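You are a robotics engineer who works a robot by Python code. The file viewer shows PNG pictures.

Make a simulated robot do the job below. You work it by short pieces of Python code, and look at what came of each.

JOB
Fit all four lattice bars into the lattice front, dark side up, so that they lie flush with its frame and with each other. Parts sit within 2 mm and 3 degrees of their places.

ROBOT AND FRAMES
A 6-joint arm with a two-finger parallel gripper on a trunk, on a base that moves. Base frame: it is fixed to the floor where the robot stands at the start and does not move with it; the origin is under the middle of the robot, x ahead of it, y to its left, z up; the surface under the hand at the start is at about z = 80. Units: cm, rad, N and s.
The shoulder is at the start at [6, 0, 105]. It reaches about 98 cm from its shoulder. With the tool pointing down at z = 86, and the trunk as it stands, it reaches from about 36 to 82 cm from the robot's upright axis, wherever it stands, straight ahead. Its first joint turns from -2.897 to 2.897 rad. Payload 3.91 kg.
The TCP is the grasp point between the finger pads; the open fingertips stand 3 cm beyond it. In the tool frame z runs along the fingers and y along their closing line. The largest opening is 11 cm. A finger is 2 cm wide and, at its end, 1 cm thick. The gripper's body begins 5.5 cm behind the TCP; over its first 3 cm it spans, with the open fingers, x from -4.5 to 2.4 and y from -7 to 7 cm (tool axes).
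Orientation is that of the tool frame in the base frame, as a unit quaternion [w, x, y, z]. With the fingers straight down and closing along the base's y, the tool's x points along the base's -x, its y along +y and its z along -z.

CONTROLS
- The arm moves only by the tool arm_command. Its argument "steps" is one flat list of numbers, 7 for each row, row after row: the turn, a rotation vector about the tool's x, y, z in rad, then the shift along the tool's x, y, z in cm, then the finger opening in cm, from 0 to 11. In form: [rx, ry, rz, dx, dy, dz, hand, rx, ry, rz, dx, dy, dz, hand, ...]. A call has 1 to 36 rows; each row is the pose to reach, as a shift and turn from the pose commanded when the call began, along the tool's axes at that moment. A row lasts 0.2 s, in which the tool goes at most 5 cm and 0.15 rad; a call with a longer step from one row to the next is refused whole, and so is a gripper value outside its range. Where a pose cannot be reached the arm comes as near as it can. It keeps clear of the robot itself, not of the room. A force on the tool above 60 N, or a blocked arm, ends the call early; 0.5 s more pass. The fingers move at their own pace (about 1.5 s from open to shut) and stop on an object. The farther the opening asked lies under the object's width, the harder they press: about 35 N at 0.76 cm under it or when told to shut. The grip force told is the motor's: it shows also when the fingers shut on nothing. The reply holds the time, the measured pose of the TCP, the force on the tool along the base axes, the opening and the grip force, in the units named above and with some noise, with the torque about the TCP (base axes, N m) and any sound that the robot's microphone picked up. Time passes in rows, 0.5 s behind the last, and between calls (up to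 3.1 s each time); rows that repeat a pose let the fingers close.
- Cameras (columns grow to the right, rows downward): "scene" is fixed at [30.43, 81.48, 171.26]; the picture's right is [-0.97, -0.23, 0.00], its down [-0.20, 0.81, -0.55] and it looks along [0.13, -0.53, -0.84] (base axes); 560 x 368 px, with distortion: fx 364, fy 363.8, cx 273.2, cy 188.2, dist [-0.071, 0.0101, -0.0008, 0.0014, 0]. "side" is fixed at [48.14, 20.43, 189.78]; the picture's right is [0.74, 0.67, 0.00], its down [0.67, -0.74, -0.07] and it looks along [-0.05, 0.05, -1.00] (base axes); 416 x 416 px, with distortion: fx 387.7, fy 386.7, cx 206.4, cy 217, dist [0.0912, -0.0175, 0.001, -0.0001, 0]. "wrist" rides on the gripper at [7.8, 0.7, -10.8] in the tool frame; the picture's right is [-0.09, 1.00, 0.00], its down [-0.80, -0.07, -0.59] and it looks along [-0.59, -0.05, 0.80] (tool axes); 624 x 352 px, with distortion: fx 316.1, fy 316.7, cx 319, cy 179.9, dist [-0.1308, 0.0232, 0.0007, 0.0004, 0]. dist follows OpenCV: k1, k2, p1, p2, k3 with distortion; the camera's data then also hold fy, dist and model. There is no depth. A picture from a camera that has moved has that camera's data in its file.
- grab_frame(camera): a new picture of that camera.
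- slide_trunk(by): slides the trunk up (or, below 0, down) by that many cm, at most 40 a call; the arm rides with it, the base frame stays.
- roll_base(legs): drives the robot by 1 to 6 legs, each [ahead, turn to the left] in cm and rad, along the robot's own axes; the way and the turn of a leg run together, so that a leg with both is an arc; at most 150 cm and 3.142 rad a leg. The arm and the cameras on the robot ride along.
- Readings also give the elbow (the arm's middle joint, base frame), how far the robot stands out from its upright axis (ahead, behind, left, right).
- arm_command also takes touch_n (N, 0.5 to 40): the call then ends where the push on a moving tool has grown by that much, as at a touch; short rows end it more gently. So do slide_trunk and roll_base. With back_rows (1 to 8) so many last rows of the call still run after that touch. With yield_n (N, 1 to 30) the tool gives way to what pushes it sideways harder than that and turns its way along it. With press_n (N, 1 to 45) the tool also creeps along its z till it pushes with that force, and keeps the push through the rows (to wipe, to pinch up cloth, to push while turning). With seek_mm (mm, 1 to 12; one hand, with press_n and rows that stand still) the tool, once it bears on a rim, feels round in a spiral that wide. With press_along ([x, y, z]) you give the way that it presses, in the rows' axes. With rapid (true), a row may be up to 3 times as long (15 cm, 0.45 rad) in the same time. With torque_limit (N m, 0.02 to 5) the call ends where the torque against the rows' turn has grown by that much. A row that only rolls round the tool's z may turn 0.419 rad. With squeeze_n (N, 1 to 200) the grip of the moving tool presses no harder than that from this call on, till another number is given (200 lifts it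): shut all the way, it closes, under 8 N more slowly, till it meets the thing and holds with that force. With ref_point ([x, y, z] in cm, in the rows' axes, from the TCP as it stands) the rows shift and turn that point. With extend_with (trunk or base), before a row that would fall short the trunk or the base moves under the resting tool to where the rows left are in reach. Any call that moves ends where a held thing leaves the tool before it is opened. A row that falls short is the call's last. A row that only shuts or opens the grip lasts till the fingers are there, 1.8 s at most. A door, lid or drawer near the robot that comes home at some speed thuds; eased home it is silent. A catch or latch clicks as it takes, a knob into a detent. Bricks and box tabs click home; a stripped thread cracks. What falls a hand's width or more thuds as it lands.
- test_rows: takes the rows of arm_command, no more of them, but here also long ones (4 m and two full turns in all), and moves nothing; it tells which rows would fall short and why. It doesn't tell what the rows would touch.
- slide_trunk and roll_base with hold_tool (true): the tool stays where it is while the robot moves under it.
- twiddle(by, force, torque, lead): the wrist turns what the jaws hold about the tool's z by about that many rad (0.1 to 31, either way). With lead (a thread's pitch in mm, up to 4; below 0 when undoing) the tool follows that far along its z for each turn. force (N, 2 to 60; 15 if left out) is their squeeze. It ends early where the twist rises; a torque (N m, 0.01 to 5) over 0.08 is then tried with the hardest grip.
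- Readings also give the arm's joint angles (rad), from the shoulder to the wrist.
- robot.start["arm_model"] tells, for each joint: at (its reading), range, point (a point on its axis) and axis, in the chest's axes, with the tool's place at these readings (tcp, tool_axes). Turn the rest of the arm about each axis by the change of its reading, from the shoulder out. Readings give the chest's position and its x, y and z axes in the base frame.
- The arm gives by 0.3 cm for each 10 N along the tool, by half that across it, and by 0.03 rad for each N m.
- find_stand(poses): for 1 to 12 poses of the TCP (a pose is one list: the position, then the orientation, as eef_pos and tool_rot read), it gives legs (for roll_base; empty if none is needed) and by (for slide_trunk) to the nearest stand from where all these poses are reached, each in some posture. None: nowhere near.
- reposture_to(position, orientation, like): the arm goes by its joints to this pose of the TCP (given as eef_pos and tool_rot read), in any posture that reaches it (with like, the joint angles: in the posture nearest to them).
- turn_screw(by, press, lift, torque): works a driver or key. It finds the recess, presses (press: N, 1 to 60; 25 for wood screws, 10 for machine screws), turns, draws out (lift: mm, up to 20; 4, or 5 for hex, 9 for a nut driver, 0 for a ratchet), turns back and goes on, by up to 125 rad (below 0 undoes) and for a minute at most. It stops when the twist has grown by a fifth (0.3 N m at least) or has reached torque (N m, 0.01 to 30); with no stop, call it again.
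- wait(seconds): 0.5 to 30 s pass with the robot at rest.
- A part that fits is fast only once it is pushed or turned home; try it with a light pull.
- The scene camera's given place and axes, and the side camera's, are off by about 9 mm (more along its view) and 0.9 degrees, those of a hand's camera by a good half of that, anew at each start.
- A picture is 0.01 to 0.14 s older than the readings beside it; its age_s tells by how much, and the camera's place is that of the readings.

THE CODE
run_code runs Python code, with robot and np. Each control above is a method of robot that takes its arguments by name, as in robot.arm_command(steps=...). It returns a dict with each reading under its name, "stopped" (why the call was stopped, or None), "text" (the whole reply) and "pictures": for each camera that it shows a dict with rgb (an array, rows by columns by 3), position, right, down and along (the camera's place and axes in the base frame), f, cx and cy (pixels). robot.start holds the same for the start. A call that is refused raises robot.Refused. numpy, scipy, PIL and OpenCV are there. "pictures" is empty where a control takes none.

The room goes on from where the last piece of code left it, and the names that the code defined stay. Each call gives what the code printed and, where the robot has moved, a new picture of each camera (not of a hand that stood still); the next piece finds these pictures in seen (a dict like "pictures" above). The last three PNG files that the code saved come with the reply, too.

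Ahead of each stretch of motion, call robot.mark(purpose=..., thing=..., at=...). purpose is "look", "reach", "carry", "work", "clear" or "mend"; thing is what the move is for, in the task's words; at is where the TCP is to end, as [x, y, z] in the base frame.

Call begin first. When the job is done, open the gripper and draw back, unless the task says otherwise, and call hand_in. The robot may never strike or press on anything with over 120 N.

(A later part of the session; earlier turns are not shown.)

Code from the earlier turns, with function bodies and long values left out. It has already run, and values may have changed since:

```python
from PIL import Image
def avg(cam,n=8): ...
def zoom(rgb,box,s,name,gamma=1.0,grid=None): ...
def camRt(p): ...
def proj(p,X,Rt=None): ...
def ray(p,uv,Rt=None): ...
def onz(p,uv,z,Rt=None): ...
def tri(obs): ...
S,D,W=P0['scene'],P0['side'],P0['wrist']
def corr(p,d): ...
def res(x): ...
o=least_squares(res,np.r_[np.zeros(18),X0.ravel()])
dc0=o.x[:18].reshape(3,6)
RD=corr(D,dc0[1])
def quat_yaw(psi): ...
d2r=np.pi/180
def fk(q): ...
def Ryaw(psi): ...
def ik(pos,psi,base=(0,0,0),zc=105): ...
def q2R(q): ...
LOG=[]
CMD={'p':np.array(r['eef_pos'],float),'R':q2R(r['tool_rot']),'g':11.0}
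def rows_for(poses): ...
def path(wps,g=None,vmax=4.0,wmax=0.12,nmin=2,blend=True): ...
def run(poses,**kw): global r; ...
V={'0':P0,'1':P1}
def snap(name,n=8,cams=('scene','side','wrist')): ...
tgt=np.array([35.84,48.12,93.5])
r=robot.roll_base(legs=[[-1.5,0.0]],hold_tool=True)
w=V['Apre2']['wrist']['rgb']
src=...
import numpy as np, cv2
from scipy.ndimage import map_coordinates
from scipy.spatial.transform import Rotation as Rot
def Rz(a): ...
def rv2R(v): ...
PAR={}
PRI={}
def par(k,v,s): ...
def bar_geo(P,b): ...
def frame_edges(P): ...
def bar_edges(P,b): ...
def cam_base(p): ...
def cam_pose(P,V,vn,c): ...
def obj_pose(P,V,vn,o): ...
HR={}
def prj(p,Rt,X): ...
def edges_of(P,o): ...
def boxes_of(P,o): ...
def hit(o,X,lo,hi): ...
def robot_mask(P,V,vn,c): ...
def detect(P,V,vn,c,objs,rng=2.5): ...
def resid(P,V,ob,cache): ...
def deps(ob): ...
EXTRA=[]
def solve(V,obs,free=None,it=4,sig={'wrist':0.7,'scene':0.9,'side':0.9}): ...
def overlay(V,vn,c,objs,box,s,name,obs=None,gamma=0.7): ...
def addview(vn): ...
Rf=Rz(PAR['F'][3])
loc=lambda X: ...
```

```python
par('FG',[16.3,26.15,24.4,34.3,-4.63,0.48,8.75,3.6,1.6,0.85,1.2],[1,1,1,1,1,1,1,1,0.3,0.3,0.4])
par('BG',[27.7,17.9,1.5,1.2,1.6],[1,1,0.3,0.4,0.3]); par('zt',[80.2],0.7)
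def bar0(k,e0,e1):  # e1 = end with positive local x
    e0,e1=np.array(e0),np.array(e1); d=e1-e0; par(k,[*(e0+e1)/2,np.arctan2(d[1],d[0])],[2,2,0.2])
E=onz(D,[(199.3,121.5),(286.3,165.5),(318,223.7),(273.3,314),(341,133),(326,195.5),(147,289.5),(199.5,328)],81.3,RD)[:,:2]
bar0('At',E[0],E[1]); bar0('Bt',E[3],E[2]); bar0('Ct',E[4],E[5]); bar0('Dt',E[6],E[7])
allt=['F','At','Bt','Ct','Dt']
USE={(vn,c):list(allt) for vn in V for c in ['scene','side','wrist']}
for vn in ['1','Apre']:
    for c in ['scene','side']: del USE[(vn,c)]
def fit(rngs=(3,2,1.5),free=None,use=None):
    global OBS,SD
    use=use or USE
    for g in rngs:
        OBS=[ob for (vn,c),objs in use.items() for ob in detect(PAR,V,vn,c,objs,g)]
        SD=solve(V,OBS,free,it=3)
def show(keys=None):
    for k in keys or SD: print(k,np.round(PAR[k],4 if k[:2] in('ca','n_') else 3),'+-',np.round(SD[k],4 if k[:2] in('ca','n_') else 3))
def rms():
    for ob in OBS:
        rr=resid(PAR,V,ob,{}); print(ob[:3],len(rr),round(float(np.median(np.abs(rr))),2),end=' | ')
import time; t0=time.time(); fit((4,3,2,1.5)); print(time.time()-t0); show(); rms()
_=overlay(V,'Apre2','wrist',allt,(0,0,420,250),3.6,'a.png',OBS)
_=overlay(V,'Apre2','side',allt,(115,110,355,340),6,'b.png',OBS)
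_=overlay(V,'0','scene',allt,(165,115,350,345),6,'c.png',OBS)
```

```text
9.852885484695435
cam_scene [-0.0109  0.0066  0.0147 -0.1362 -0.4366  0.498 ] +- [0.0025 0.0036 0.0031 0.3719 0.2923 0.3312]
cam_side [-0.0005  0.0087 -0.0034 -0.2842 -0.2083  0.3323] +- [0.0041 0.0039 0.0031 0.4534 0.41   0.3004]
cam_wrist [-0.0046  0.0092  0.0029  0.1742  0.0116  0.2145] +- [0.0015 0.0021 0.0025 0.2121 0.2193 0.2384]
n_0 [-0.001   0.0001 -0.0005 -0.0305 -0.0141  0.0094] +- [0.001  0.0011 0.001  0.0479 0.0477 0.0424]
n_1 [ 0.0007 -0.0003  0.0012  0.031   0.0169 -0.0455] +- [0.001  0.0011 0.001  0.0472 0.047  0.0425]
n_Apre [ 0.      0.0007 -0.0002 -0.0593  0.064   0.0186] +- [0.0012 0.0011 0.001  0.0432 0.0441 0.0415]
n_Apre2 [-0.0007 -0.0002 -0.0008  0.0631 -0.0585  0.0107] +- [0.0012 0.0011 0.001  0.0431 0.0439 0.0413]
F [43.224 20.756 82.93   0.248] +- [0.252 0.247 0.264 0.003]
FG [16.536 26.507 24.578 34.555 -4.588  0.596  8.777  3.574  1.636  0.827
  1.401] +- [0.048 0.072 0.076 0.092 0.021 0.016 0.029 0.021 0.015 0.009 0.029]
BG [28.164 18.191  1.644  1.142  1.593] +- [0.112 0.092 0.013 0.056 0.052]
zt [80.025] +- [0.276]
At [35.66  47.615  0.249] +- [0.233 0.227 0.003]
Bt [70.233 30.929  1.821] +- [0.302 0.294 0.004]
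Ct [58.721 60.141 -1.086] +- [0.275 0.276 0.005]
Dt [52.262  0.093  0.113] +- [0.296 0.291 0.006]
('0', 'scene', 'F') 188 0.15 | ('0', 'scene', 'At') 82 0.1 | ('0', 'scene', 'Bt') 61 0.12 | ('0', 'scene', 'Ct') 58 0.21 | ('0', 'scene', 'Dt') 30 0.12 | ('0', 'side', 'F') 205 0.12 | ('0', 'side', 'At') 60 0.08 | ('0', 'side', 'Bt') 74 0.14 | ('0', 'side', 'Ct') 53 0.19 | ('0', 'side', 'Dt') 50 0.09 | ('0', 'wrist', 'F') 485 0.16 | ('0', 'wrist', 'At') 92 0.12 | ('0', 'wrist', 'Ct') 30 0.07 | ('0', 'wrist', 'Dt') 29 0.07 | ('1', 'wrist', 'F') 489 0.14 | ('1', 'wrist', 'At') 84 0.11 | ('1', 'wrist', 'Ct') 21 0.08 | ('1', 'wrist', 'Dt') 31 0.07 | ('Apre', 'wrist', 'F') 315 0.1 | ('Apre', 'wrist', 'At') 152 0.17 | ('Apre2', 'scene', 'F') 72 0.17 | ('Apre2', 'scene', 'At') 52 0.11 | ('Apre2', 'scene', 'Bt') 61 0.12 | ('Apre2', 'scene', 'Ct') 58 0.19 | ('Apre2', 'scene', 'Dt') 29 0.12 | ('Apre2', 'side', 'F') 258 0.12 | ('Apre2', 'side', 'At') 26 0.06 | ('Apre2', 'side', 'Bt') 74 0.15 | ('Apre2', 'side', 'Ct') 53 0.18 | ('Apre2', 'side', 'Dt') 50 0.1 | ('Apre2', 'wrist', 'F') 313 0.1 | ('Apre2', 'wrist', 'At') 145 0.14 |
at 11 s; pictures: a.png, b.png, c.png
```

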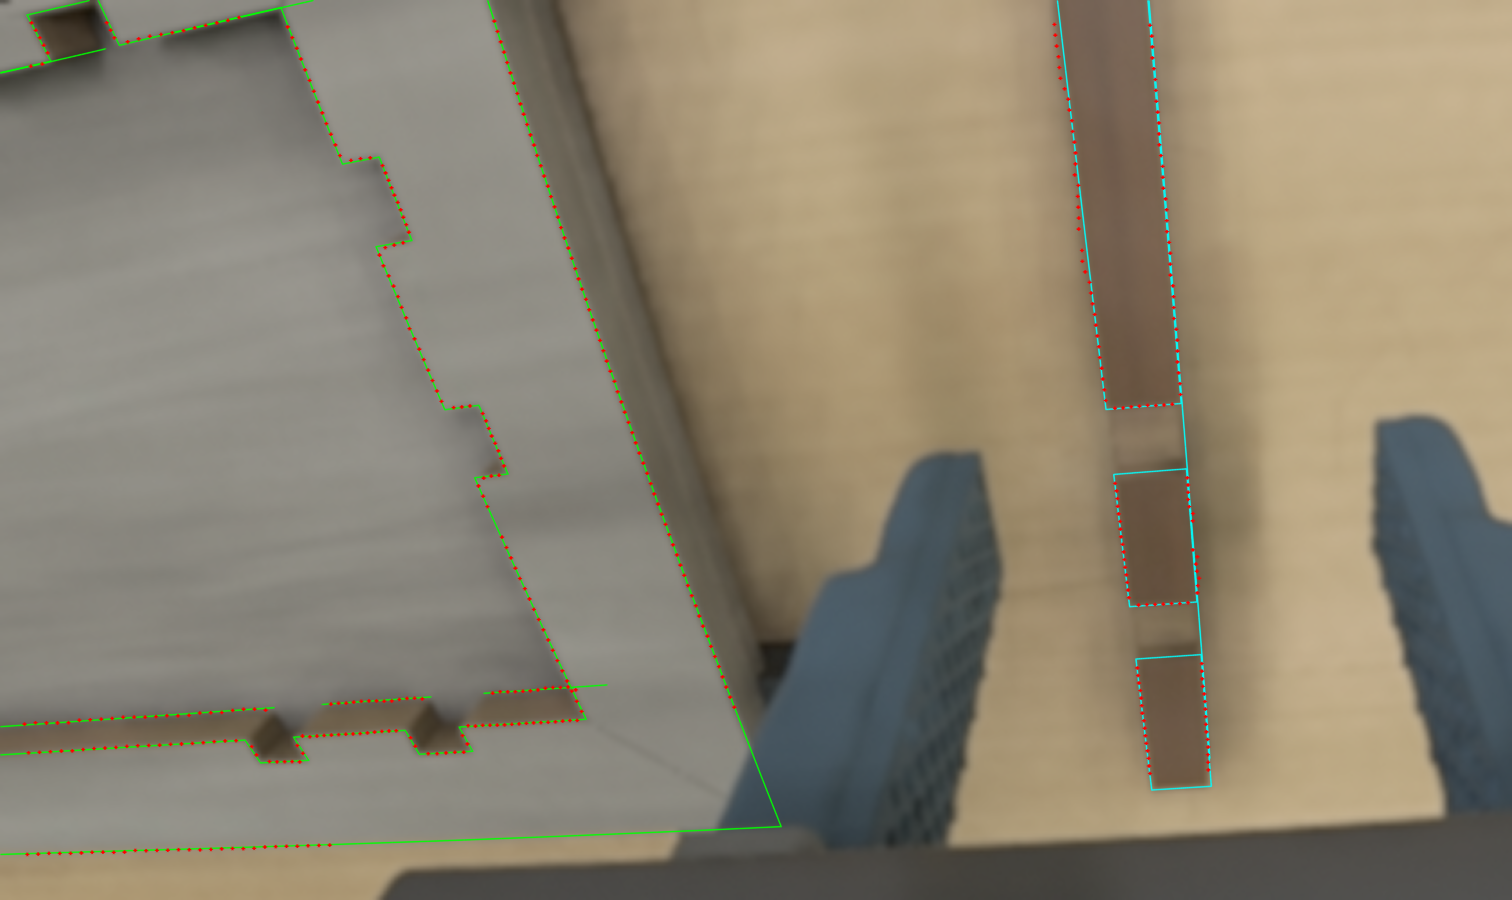

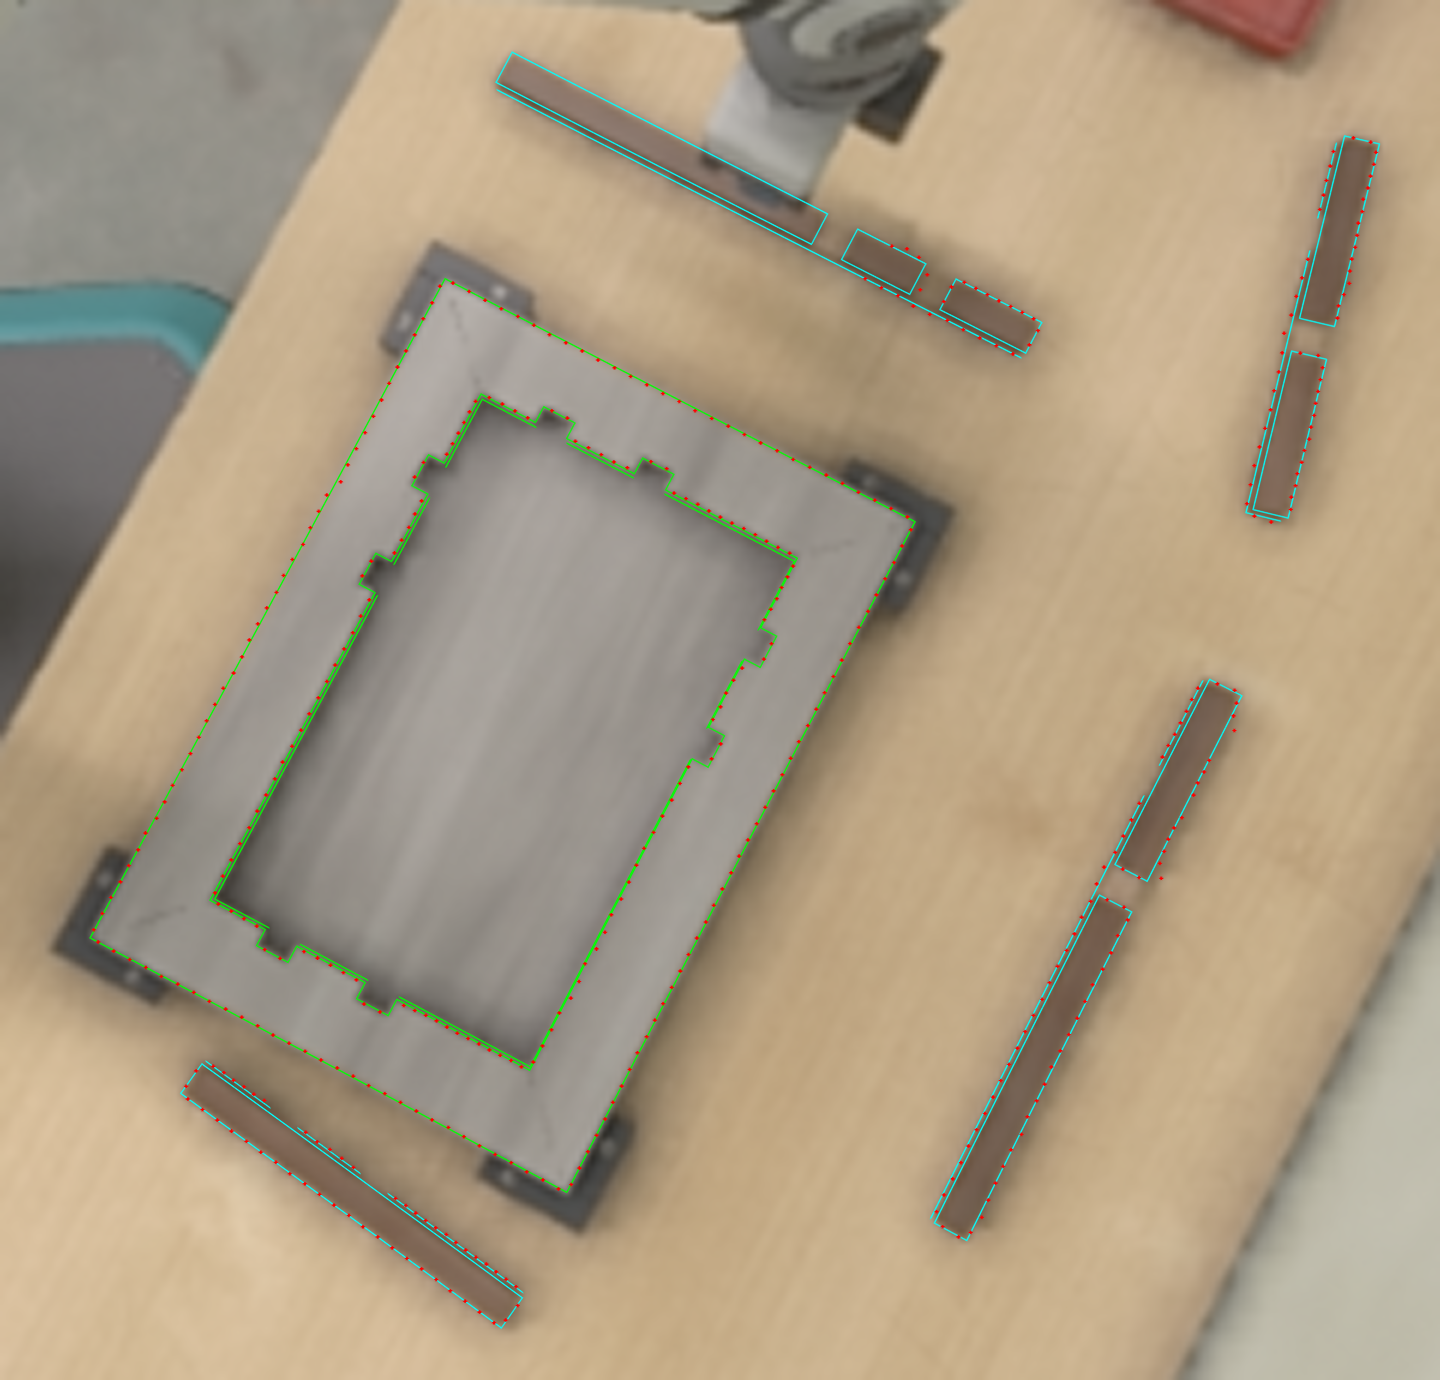

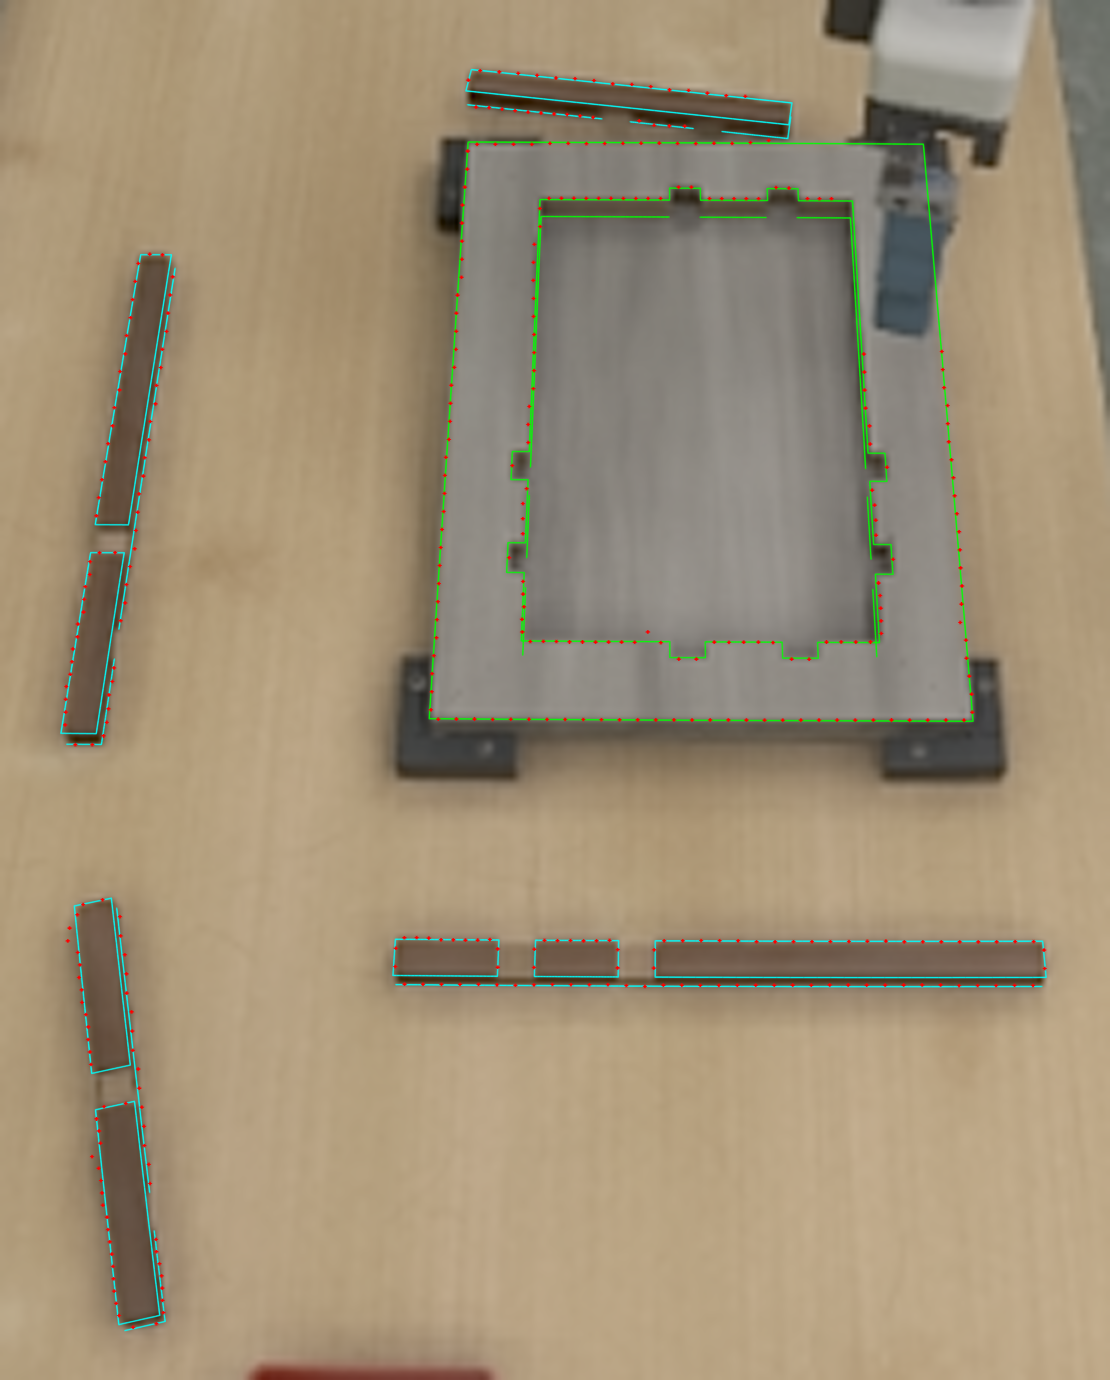

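```python
Rs=[];ts=[]
for vn in V:
    rd=V[vn]['rd']['r']; Rt=q2R(rd['tool_rot']); Rc,tc=cam_base(V[vn]['wrist'])
    Rs.append(Rc@Rt); ts.append(Rt.T@(tc-rd['eef_pos']))
print(np.round(ts,2)); RM=Rot.from_matrix(Rs).mean().as_matrix(); print(np.round(RM,4)); print(np.round([Rot.from_matrix(R@RM.T).as_rotvec() for R in Rs],4))
TM=np.array([7.8,0.7,-10.8])
def mount(P):
    d=P['cam_wrist']; return rv2R(d[:3])@RM, TM+RM.T@d[3:]
for g in (11.02,5.04):
    X=np.array([[x,s*g/2,3] for s in(-1,1) for x in (1,-1)])
    print(g,np.round(prj(W,mount(PAR),X),1).tolist(),np.round(prj(W,(RM,TM),X),1).tolist())
a=zoom(V['0']['wrist']['rgb'],(180,120,240,180),10,None,0.7,10); b=zoom(V['0']['wrist']['rgb'],(425,100,485,160),10,None,0.7,10)
c=zoom(V['Apre2']['wrist']['rgb'],(235,115,295,175),10,None,0.7,10); d=zoom(V['Apre2']['wrist']['rgb'],(365,105,425,165),10,None,0.7,10)
Image.fromarray(np.vstack([np.hstack([a,b]),np.hstack([c,d])])).save('a.png')
zoom(V['0']['scene']['rgb'],(295,110,345,180),14,'b.png',0.7,10);
```

```text
[[  7.9    0.51 -10.77]
 [  8.     0.61 -10.78]
 [  7.73   0.6  -10.78]
 [  7.83   0.53 -10.7 ]]
[[-8.930e-02  9.960e-01 -4.000e-04]
 [-8.008e-01 -7.200e-02 -5.946e-01]
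 [-5.922e-01 -5.280e-02  8.040e-01]]
[[-0.0006 -0.0034 -0.0005]
 [-0.0002  0.0017 -0.0005]
 [ 0.0006  0.0013 -0.0005]
 [ 0.0002  0.0004  0.0016]]
11.02 [[205.5, 133.9], [216.4, 167.4], [432.4, 115.7], [428.2, 151.8]] [[207.1, 133.5], [217.8, 166.6], [431.1, 115.2], [426.9, 150.7]]
5.04 [[264.4, 128.4], [271.7, 163.1], [369.5, 119.9], [369.6, 155.8]] [[265.6, 128.0], [272.6, 162.2], [369.4, 119.5], [369.4, 154.8]]
at 11 s; pictures: a.png, b.png
```

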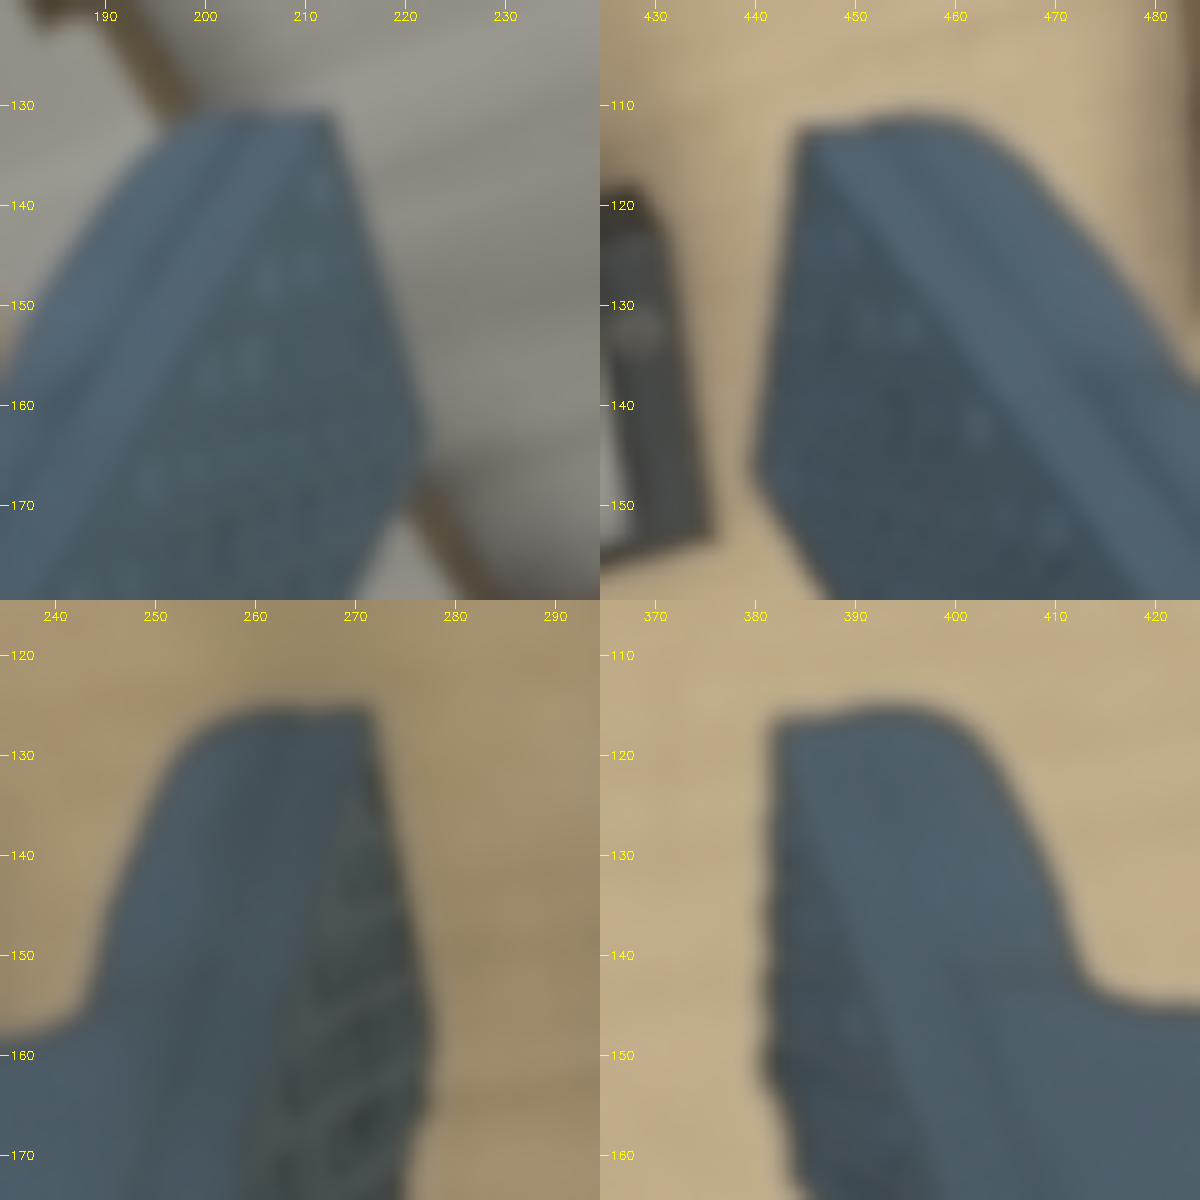

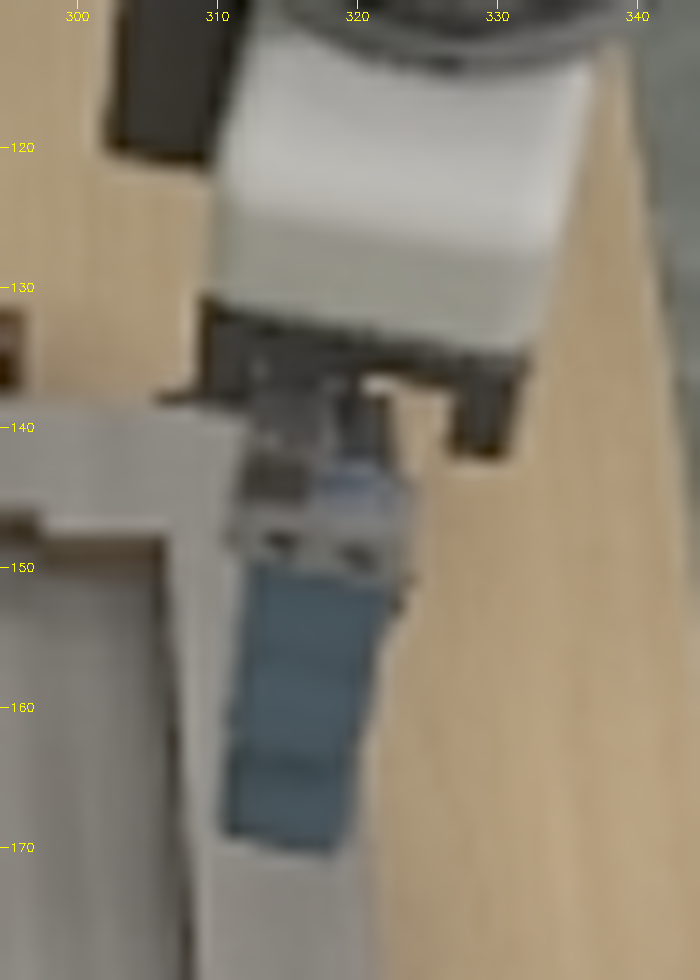

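```python
TM=np.array([7.82,0.66,-10.78])
FOBS=[(11.02,-1,1,212.6,130.6),(11.02,-1,-1,222.5,163.3),(11.02,1,1,444,112),(11.02,1,-1,439.5,146.5),(5.04,-1,1,271.7,124.8),(5.04,-1,-1,277.8,158.8),(5.04,1,1,381.7,116),(5.04,1,-1,380.7,151.5)]
par('fing',[1.0,0.2,3.0],[0.1,0.2,0.04])
def fres(P):
    hw,go,z=P['fing']; X=np.array([[x*hw,s*(g+go)/2,z] for g,s,x,_,_ in FOBS])
    return ((prj(W,mount(P),X)-np.array([f[3:] for f in FOBS]))/0.7).ravel()
EXTRA[:]=[fres]
_deps=deps
def deps(ob):
    s=_deps(ob)
    if ob[1]=='wrist': s.add('fing')
    return s
fit((2,1.5)); show(); print(np.round(fres(PAR)*0.7,1)); print(mount(PAR)[1])
def tool_pose(vn):
    Rc,tc=cam_pose(PAR,V,vn,'wrist'); Rm,tm=mount(PAR); R=Rc.T@Rm; return R,tc-R@tm
def ypr(R,psi=None):
    y=np.arctan2(-R[1,0],-R[0,0]); return y,Rot.from_matrix(R@Ryaw(y).T).as_rotvec()[:2]
for vn in V:
    R,t=tool_pose(vn); print(vn,np.round(t,2),V[vn]['rd']['r']['eef_pos'],ypr(R))
print(CMD['p'],ypr(CMD['R']))
```

```text
cam_scene [-0.0115  0.0063  0.0128  0.0755 -0.7477  0.6479] +- [0.0024 0.0033 0.0025 0.341  0.2297 0.281 ]
cam_side [ 0.0016  0.0087 -0.0054 -0.2226 -0.4711  0.5715] +- [0.0039 0.0037 0.0023 0.4439 0.3851 0.2308]
cam_wrist [-0.0044  0.0104  0.0014 -0.2239  0.2326  0.2334] +- [0.0014 0.0017 0.0017 0.0292 0.0373 0.1119]
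n_0 [-0.0008 -0.0002 -0.0005 -0.0129 -0.0008  0.0137] +- [0.001  0.0011 0.0009 0.0458 0.0464 0.042 ]
n_1 [ 0.0009 -0.0005  0.0012  0.0412  0.0282 -0.0386] +- [0.001  0.0011 0.001  0.0458 0.0464 0.042 ]
n_Apre [-0.0001  0.001  -0.0003 -0.0747  0.0558  0.0105] +- [0.0012 0.0011 0.001  0.0414 0.0431 0.0411]
n_Apre2 [-0.0008  0.0001 -0.0009  0.0468 -0.067   0.0031] +- [0.0012 0.0011 0.001  0.0413 0.0429 0.0409]
F [43.426 20.319 83.009  0.246] +- [0.097 0.062 0.14  0.002]
FG [16.56  26.539 24.613 34.599 -4.595  0.597  8.787  3.578  1.638  0.828
  1.403] +- [0.044 0.068 0.071 0.086 0.021 0.016 0.028 0.021 0.015 0.009 0.029]
BG [28.201 18.22   1.646  1.144  1.596] +- [0.107 0.089 0.013 0.057 0.052]
zt [80.102] +- [0.158]
At [35.907 47.228  0.247] +- [0.083 0.05  0.002]
Bt [70.499 30.457  1.819] +- [0.155 0.101 0.004]
Ct [59.02  59.724 -1.088] +- [0.132 0.102 0.005]
Dt [52.44  -0.392  0.111] +- [0.148 0.123 0.006]
fing [0.967 0.228 3.004] +- [0.015 0.062 0.04 ]
[-0.3  0.   0.1 -0.   0.  -0.2 -0.2  0.5 -0.2  0.2  0.4 -0.  -0.2  0.1
  0.2 -0.5]
[  7.51546649   0.40787879 -10.73056192]
0 [ 33.5   26.43 111.73] [33.59, 26.55, 111.73] (np.float64(0.0011588655348529681), array([0.00030451, 0.00013996]))
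1 [ 32.8   27.03 111.78] [32.93, 27.06, 111.81] (np.float64(0.027820565738996265), array([0.00386342, 0.00177222]))
Apre [35.82 48.24 93.45] [35.79, 48.24, 93.44] (np.float64(0.2531727803876115), array([0.00126947, 0.00055983]))
Apre2 [35.76 48.09 93.5 ] [35.69, 48.31, 93.58] (np.float64(0.25280379485699905), array([0.00193352, 0.00025195]))
[35.84 48.12 93.5 ] (np.float64(0.2513274122871835), array([-5.14728577e-19, -8.57303854e-19]))
at 11 s; pictures: none, as the robot has not moved
```

```python
CMD['p']=np.array([35.78,48.12,93.5]); CMD['R']=Ryaw(0.252)
tgt=np.array([35.91,47.23,83.4])
robot.mark(purpose='reach',thing='long lattice bar with both notches up',at=tgt.tolist())
run(path([(tgt+[0,0,3],Ryaw(0.247)),(tgt,Ryaw(0.247))],g=3.4,vmax=2.5))
snap('Ag'); addview('Ag'); USE[('Ag','wrist')]=['F','At']
fit((5,3,1.5)); show(['cam_wrist','n_Ag','F','FG','BG','zt','At'])
R,t=tool_pose('Ag'); print(t,ypr(R))
_=overlay(V,'Ag','wrist',allt,(0,0,624,250),2.5,'a.png',OBS)
```

```text
clock: 12.5
eef_pos: [35.99, 47.4, 84.36]
tool_rot: [0.001, -0.126, 0.992, -0.002]
wrist_force: [0.9, -1.3, 21.3]
wrist_torque: [-0.47, -0.1, 0.03]
gripper_width: 3.36
grasp_force: 0.2
joint angles: [-0.209, 0.679, 0.0, 1.888, -0.01, 0.578, 0.749]
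elbow: [22.96, 28.13, 133.5]
joints allow a turn about the tool's z of: [2.269, -3.665]
trunk travel left (down, up): [-47.5, 13.5]
robot x, y, heading: [3.35, 0.64, 0.786]
stands out: [61.5, 26.0, 26.3, 26.3]
chest position: [3.52, 0.28, 105.06]
chest axes: [[0.7085, 0.7057, 0.0012], [-0.7057, 0.7085, 0.0002], [-0.0007, -0.0009, 1.0]]
stops so far: 1
cam_wrist [-0.0042  0.0103  0.0014 -0.2258  0.2306  0.22  ] +- [0.0013 0.0016 0.0017 0.0281 0.0361 0.1118]
n_Ag [-0.0008  0.      0.0008 -0.034  -0.0678 -0.0653] +- [0.0013 0.0011 0.0011 0.0386 0.0386 0.0428]
F [43.418 20.352 83.057  0.246] +- [0.091 0.056 0.127 0.002]
FG [16.551 26.506 24.597 34.575 -4.588  0.599  8.779  3.573  1.655  0.826
  1.394] +- [0.038 0.058 0.063 0.073 0.018 0.014 0.025 0.02  0.013 0.008 0.023]
BG [28.182 18.212  1.642  1.147  1.598] +- [0.1   0.086 0.013 0.056 0.052]
zt [80.156] +- [0.146]
At [35.913 47.247  0.247] +- [0.078 0.042 0.002]
[35.97868271 47.34760867 84.34573573] (np.float64(0.2528169347138031), array([-0.00383949, -0.00337321]))
at 13 s; pictures: scene, wrist, side, a.png
```

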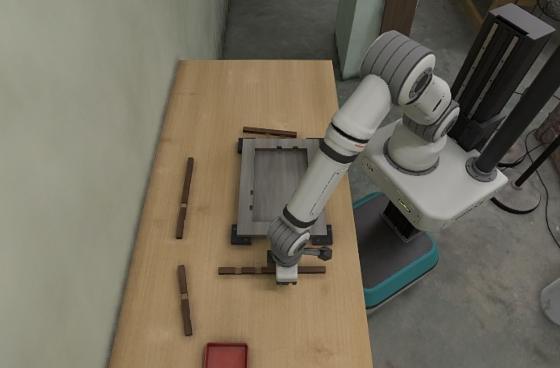

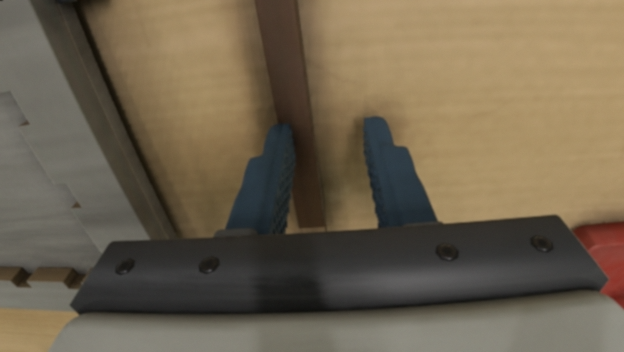

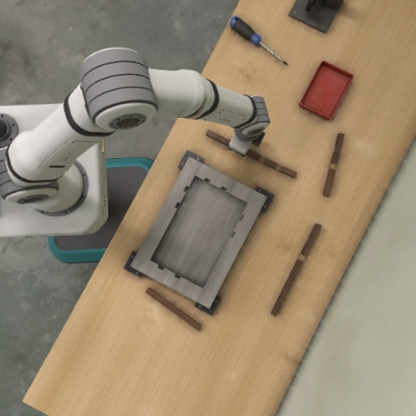

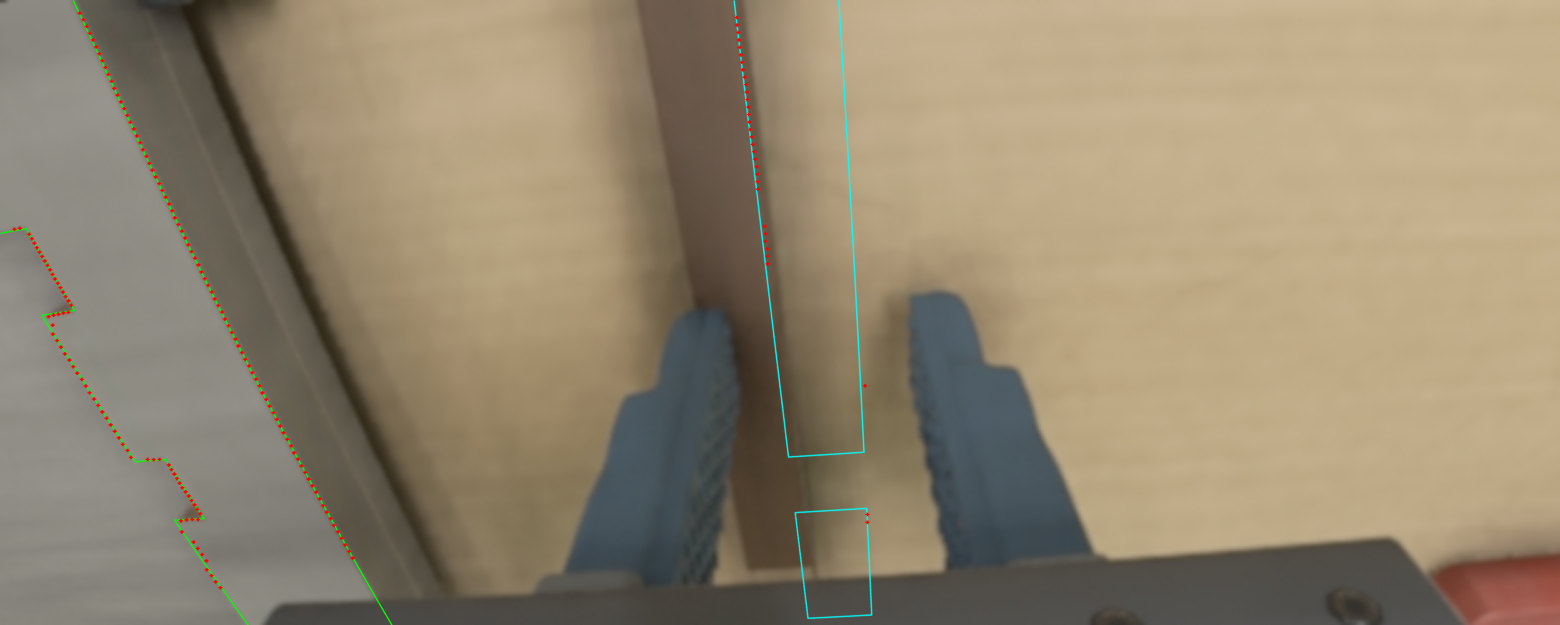

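```python
USE[('Ag','wrist')]=['F']; fit((1.5,))
Rt=cam_pose(PAR,V,'Ag','scene'); e=onz(S,[(218.7,269.5),(326,269.5)],81.3,Rt); print(e)
Rt=cam_pose(PAR,V,'Ag','side'); e2=onz(D,[(296,175.3),(207,131.5)],81.3,Rt); print(e2)
bar0('At2',e[1,:2],e[0,:2])
for c in ['scene','side','wrist']: USE[('Ag',c)]=['F','At2','Bt','Ct','Dt']
fit((5,3),free=['At2']); fit((2,1.5)); show(['cam_wrist','n_Ag','F','FG','BG','zt','At','At2']); 
_=overlay(V,'Ag','wrist',['F','At2'],(0,0,624,250),2.5,'a.png',OBS)
_=overlay(V,'Ag','side',['F','At2','Bt','Ct','Dt'],(115,110,355,340),5,'b.png',OBS)
_=overlay(V,'Ag','scene',['F','At2','Bt','Ct','Dt'],(165,115,350,345),5,'c.png',OBS)
```

```text
[[52.89109313 50.2765512  81.3       ]
 [25.67204447 43.28608111 81.3       ]]
[[53.30936635 50.34874708 81.3       ]
 [26.1590288  43.07589339 81.3       ]]
cam_wrist [-0.0043  0.0103  0.0011 -0.2263  0.231   0.2268] +- [0.0013 0.0016 0.0017 0.0277 0.0359 0.1116]
n_Ag [-0.0003  0.0005  0.0005 -0.0464 -0.0449 -0.0387] +- [0.0013 0.0011 0.0011 0.0388 0.0412 0.0461]
F [43.434 20.335 83.027  0.246] +- [0.091 0.057 0.128 0.002]
FG [16.562 26.52  24.606 34.596 -4.592  0.6    8.784  3.574  1.655  0.825
  1.396] +- [0.038 0.058 0.062 0.074 0.019 0.014 0.025 0.02  0.013 0.008 0.023]
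BG [28.196 18.22   1.642  1.149  1.598] +- [0.093 0.076 0.012 0.055 0.044]
zt [80.124] +- [0.146]
At [35.927 47.242  0.247] +- [0.077 0.042 0.002]
At2 [39.589 46.755  0.263] +- [0.094 0.049 0.003]
at 13 s; pictures: a.png, b.png, c.png
```

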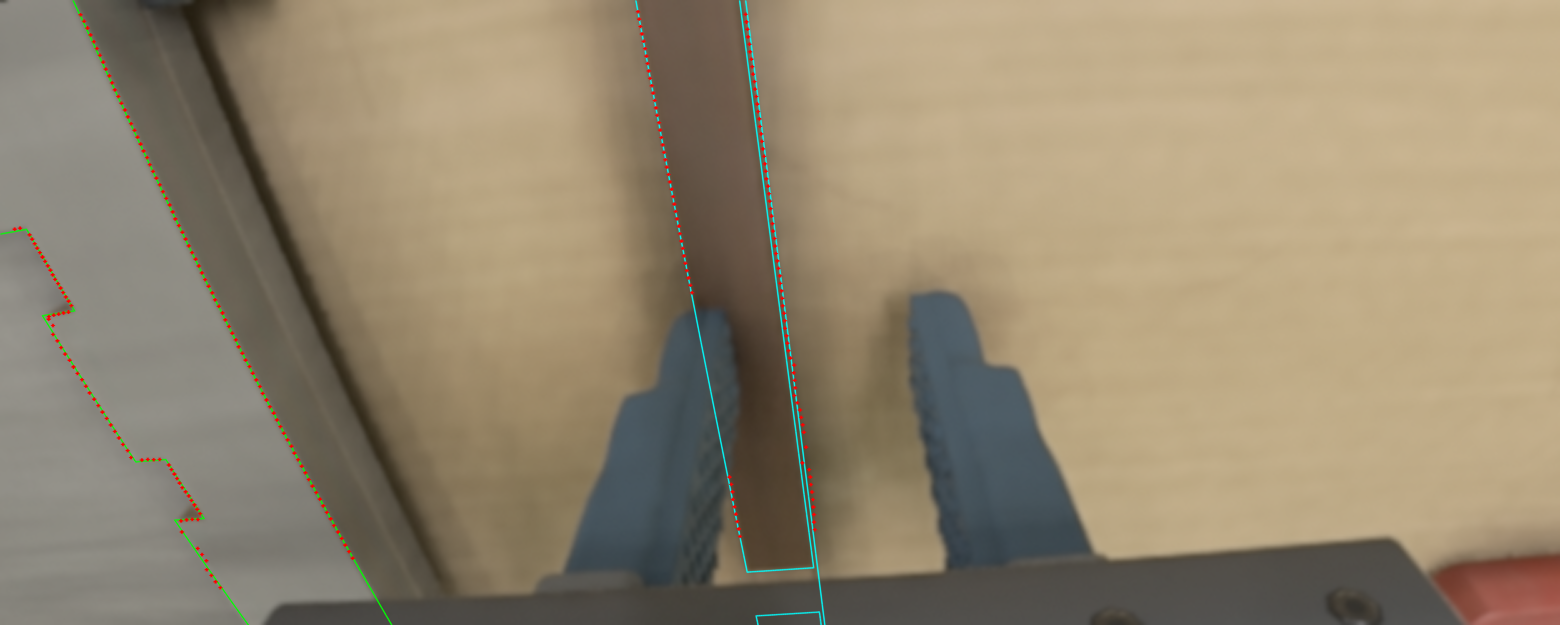

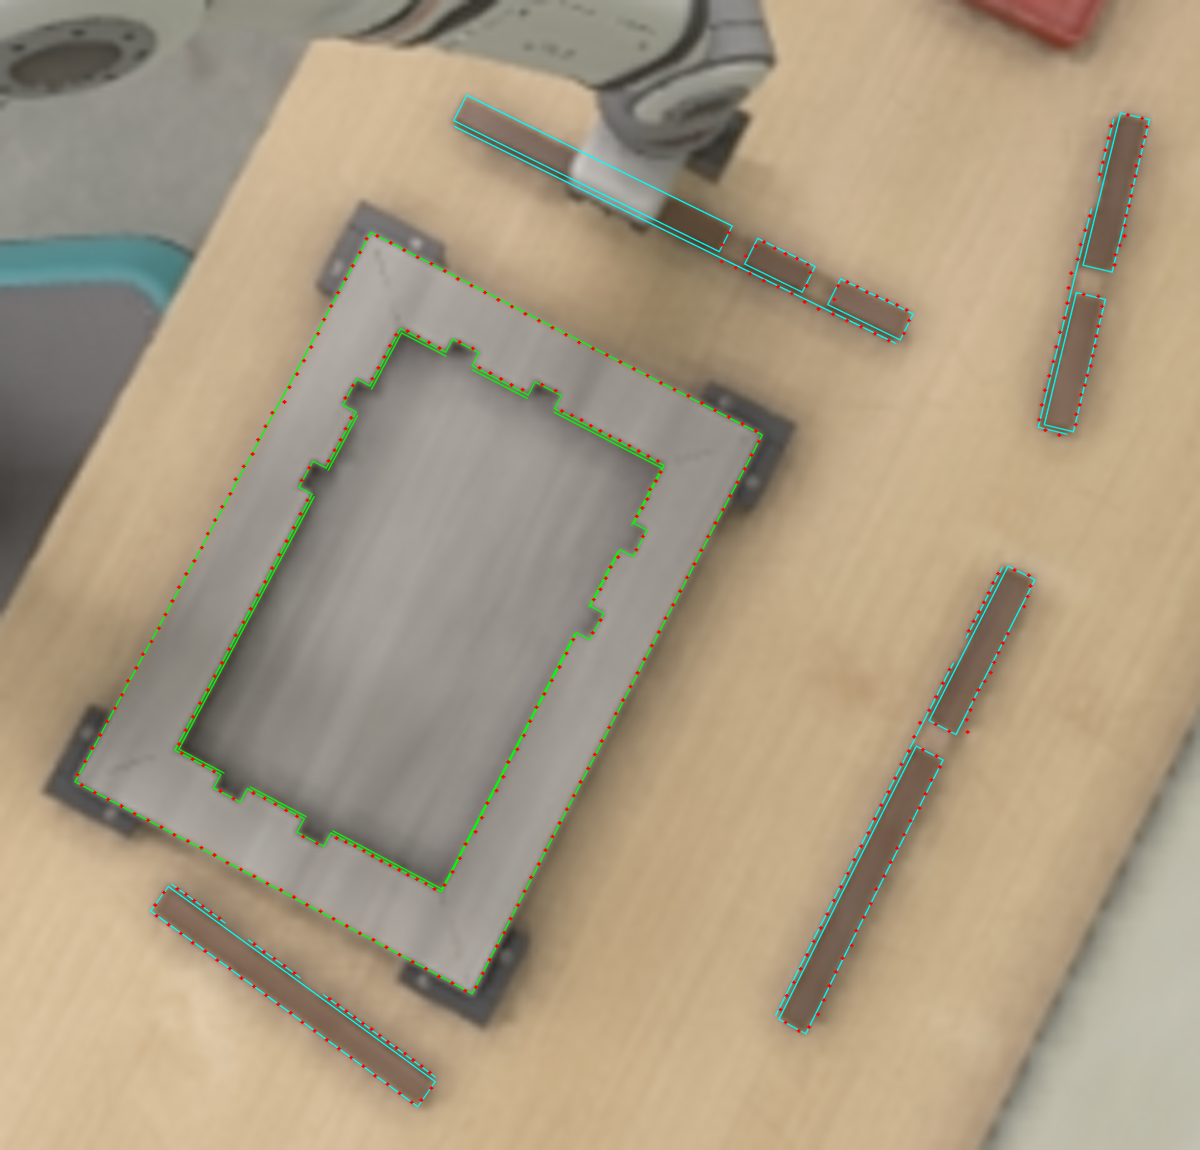

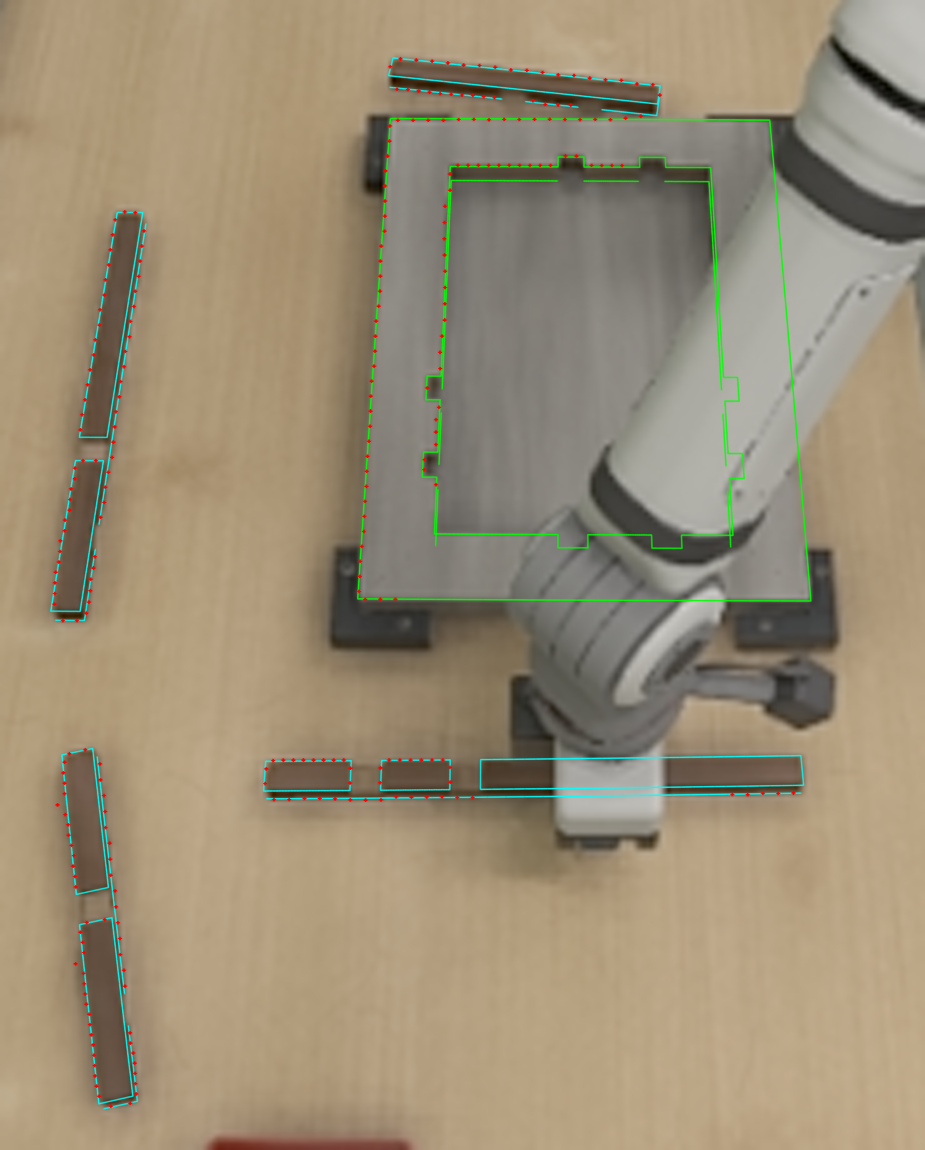

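```python
tgt=np.array([39.58,46.75,85.8])
robot.mark(purpose='mend',thing='long lattice bar with both notches up (it had shifted)',at=tgt.tolist())
run(path([(np.array([35.95,47.3,85.8]),Ryaw(0.25)),(tgt,Ryaw(0.263))],g=3.4,vmax=1.8))
snap('Ag2'); addview('Ag2')
for c in ['scene','side','wrist']: USE[('Ag2',c)]=['F','At2']
fit((4,2),free=['n_Ag2'],use={k:v for k,v in USE.items() if k[0]=='Ag2'}); rms()
R,t=tool_pose('Ag2'); print(t,ypr(R))
_=overlay(V,'Ag2','wrist',['F','At2'],(0,0,624,250),2.5,'a.png',OBS)
```

```text
clock: 14.0
eef_pos: [39.57, 46.82, 85.85]
tool_rot: [-0.002, -0.13, 0.992, 0.0]
wrist_force: [0.8, 0.6, -0.4]
wrist_torque: [0.02, -0.01, 0.01]
gripper_width: 3.36
grasp_force: 0.1
joint angles: [-0.141, 0.672, 0.0, 1.836, 0.003, 0.635, 0.661]
elbow: [24.77, 26.94, 134.07]
joints allow a turn about the tool's z of: [2.269, -3.665]
trunk travel left (down, up): [-47.5, 13.5]
robot x, y, heading: [3.34, 0.64, 0.786]
stands out: [63.5, 26.0, 26.3, 26.3]
chest position: [3.6, 0.45, 105.0]
chest axes: [[0.7085, 0.7057, -0.0003], [-0.7057, 0.7085, 0.0], [0.0003, 0.0002, 1.0]]
stops so far: 1
('Ag2', 'scene', 'F') 48 0.17 | ('Ag2', 'scene', 'At2') 49 0.17 | ('Ag2', 'side', 'F') 252 0.12 | ('Ag2', 'side', 'At2') 22 0.2 | ('Ag2', 'wrist', 'F') 272 0.13 | ('Ag2', 'wrist', 'At2') 131 0.4 | [39.58378322 46.80466338 85.85609975] (np.float64(0.26079084534918706), array([0.00111436, 0.00458703]))
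at 14 s; pictures: scene, wrist, side, a.png
```

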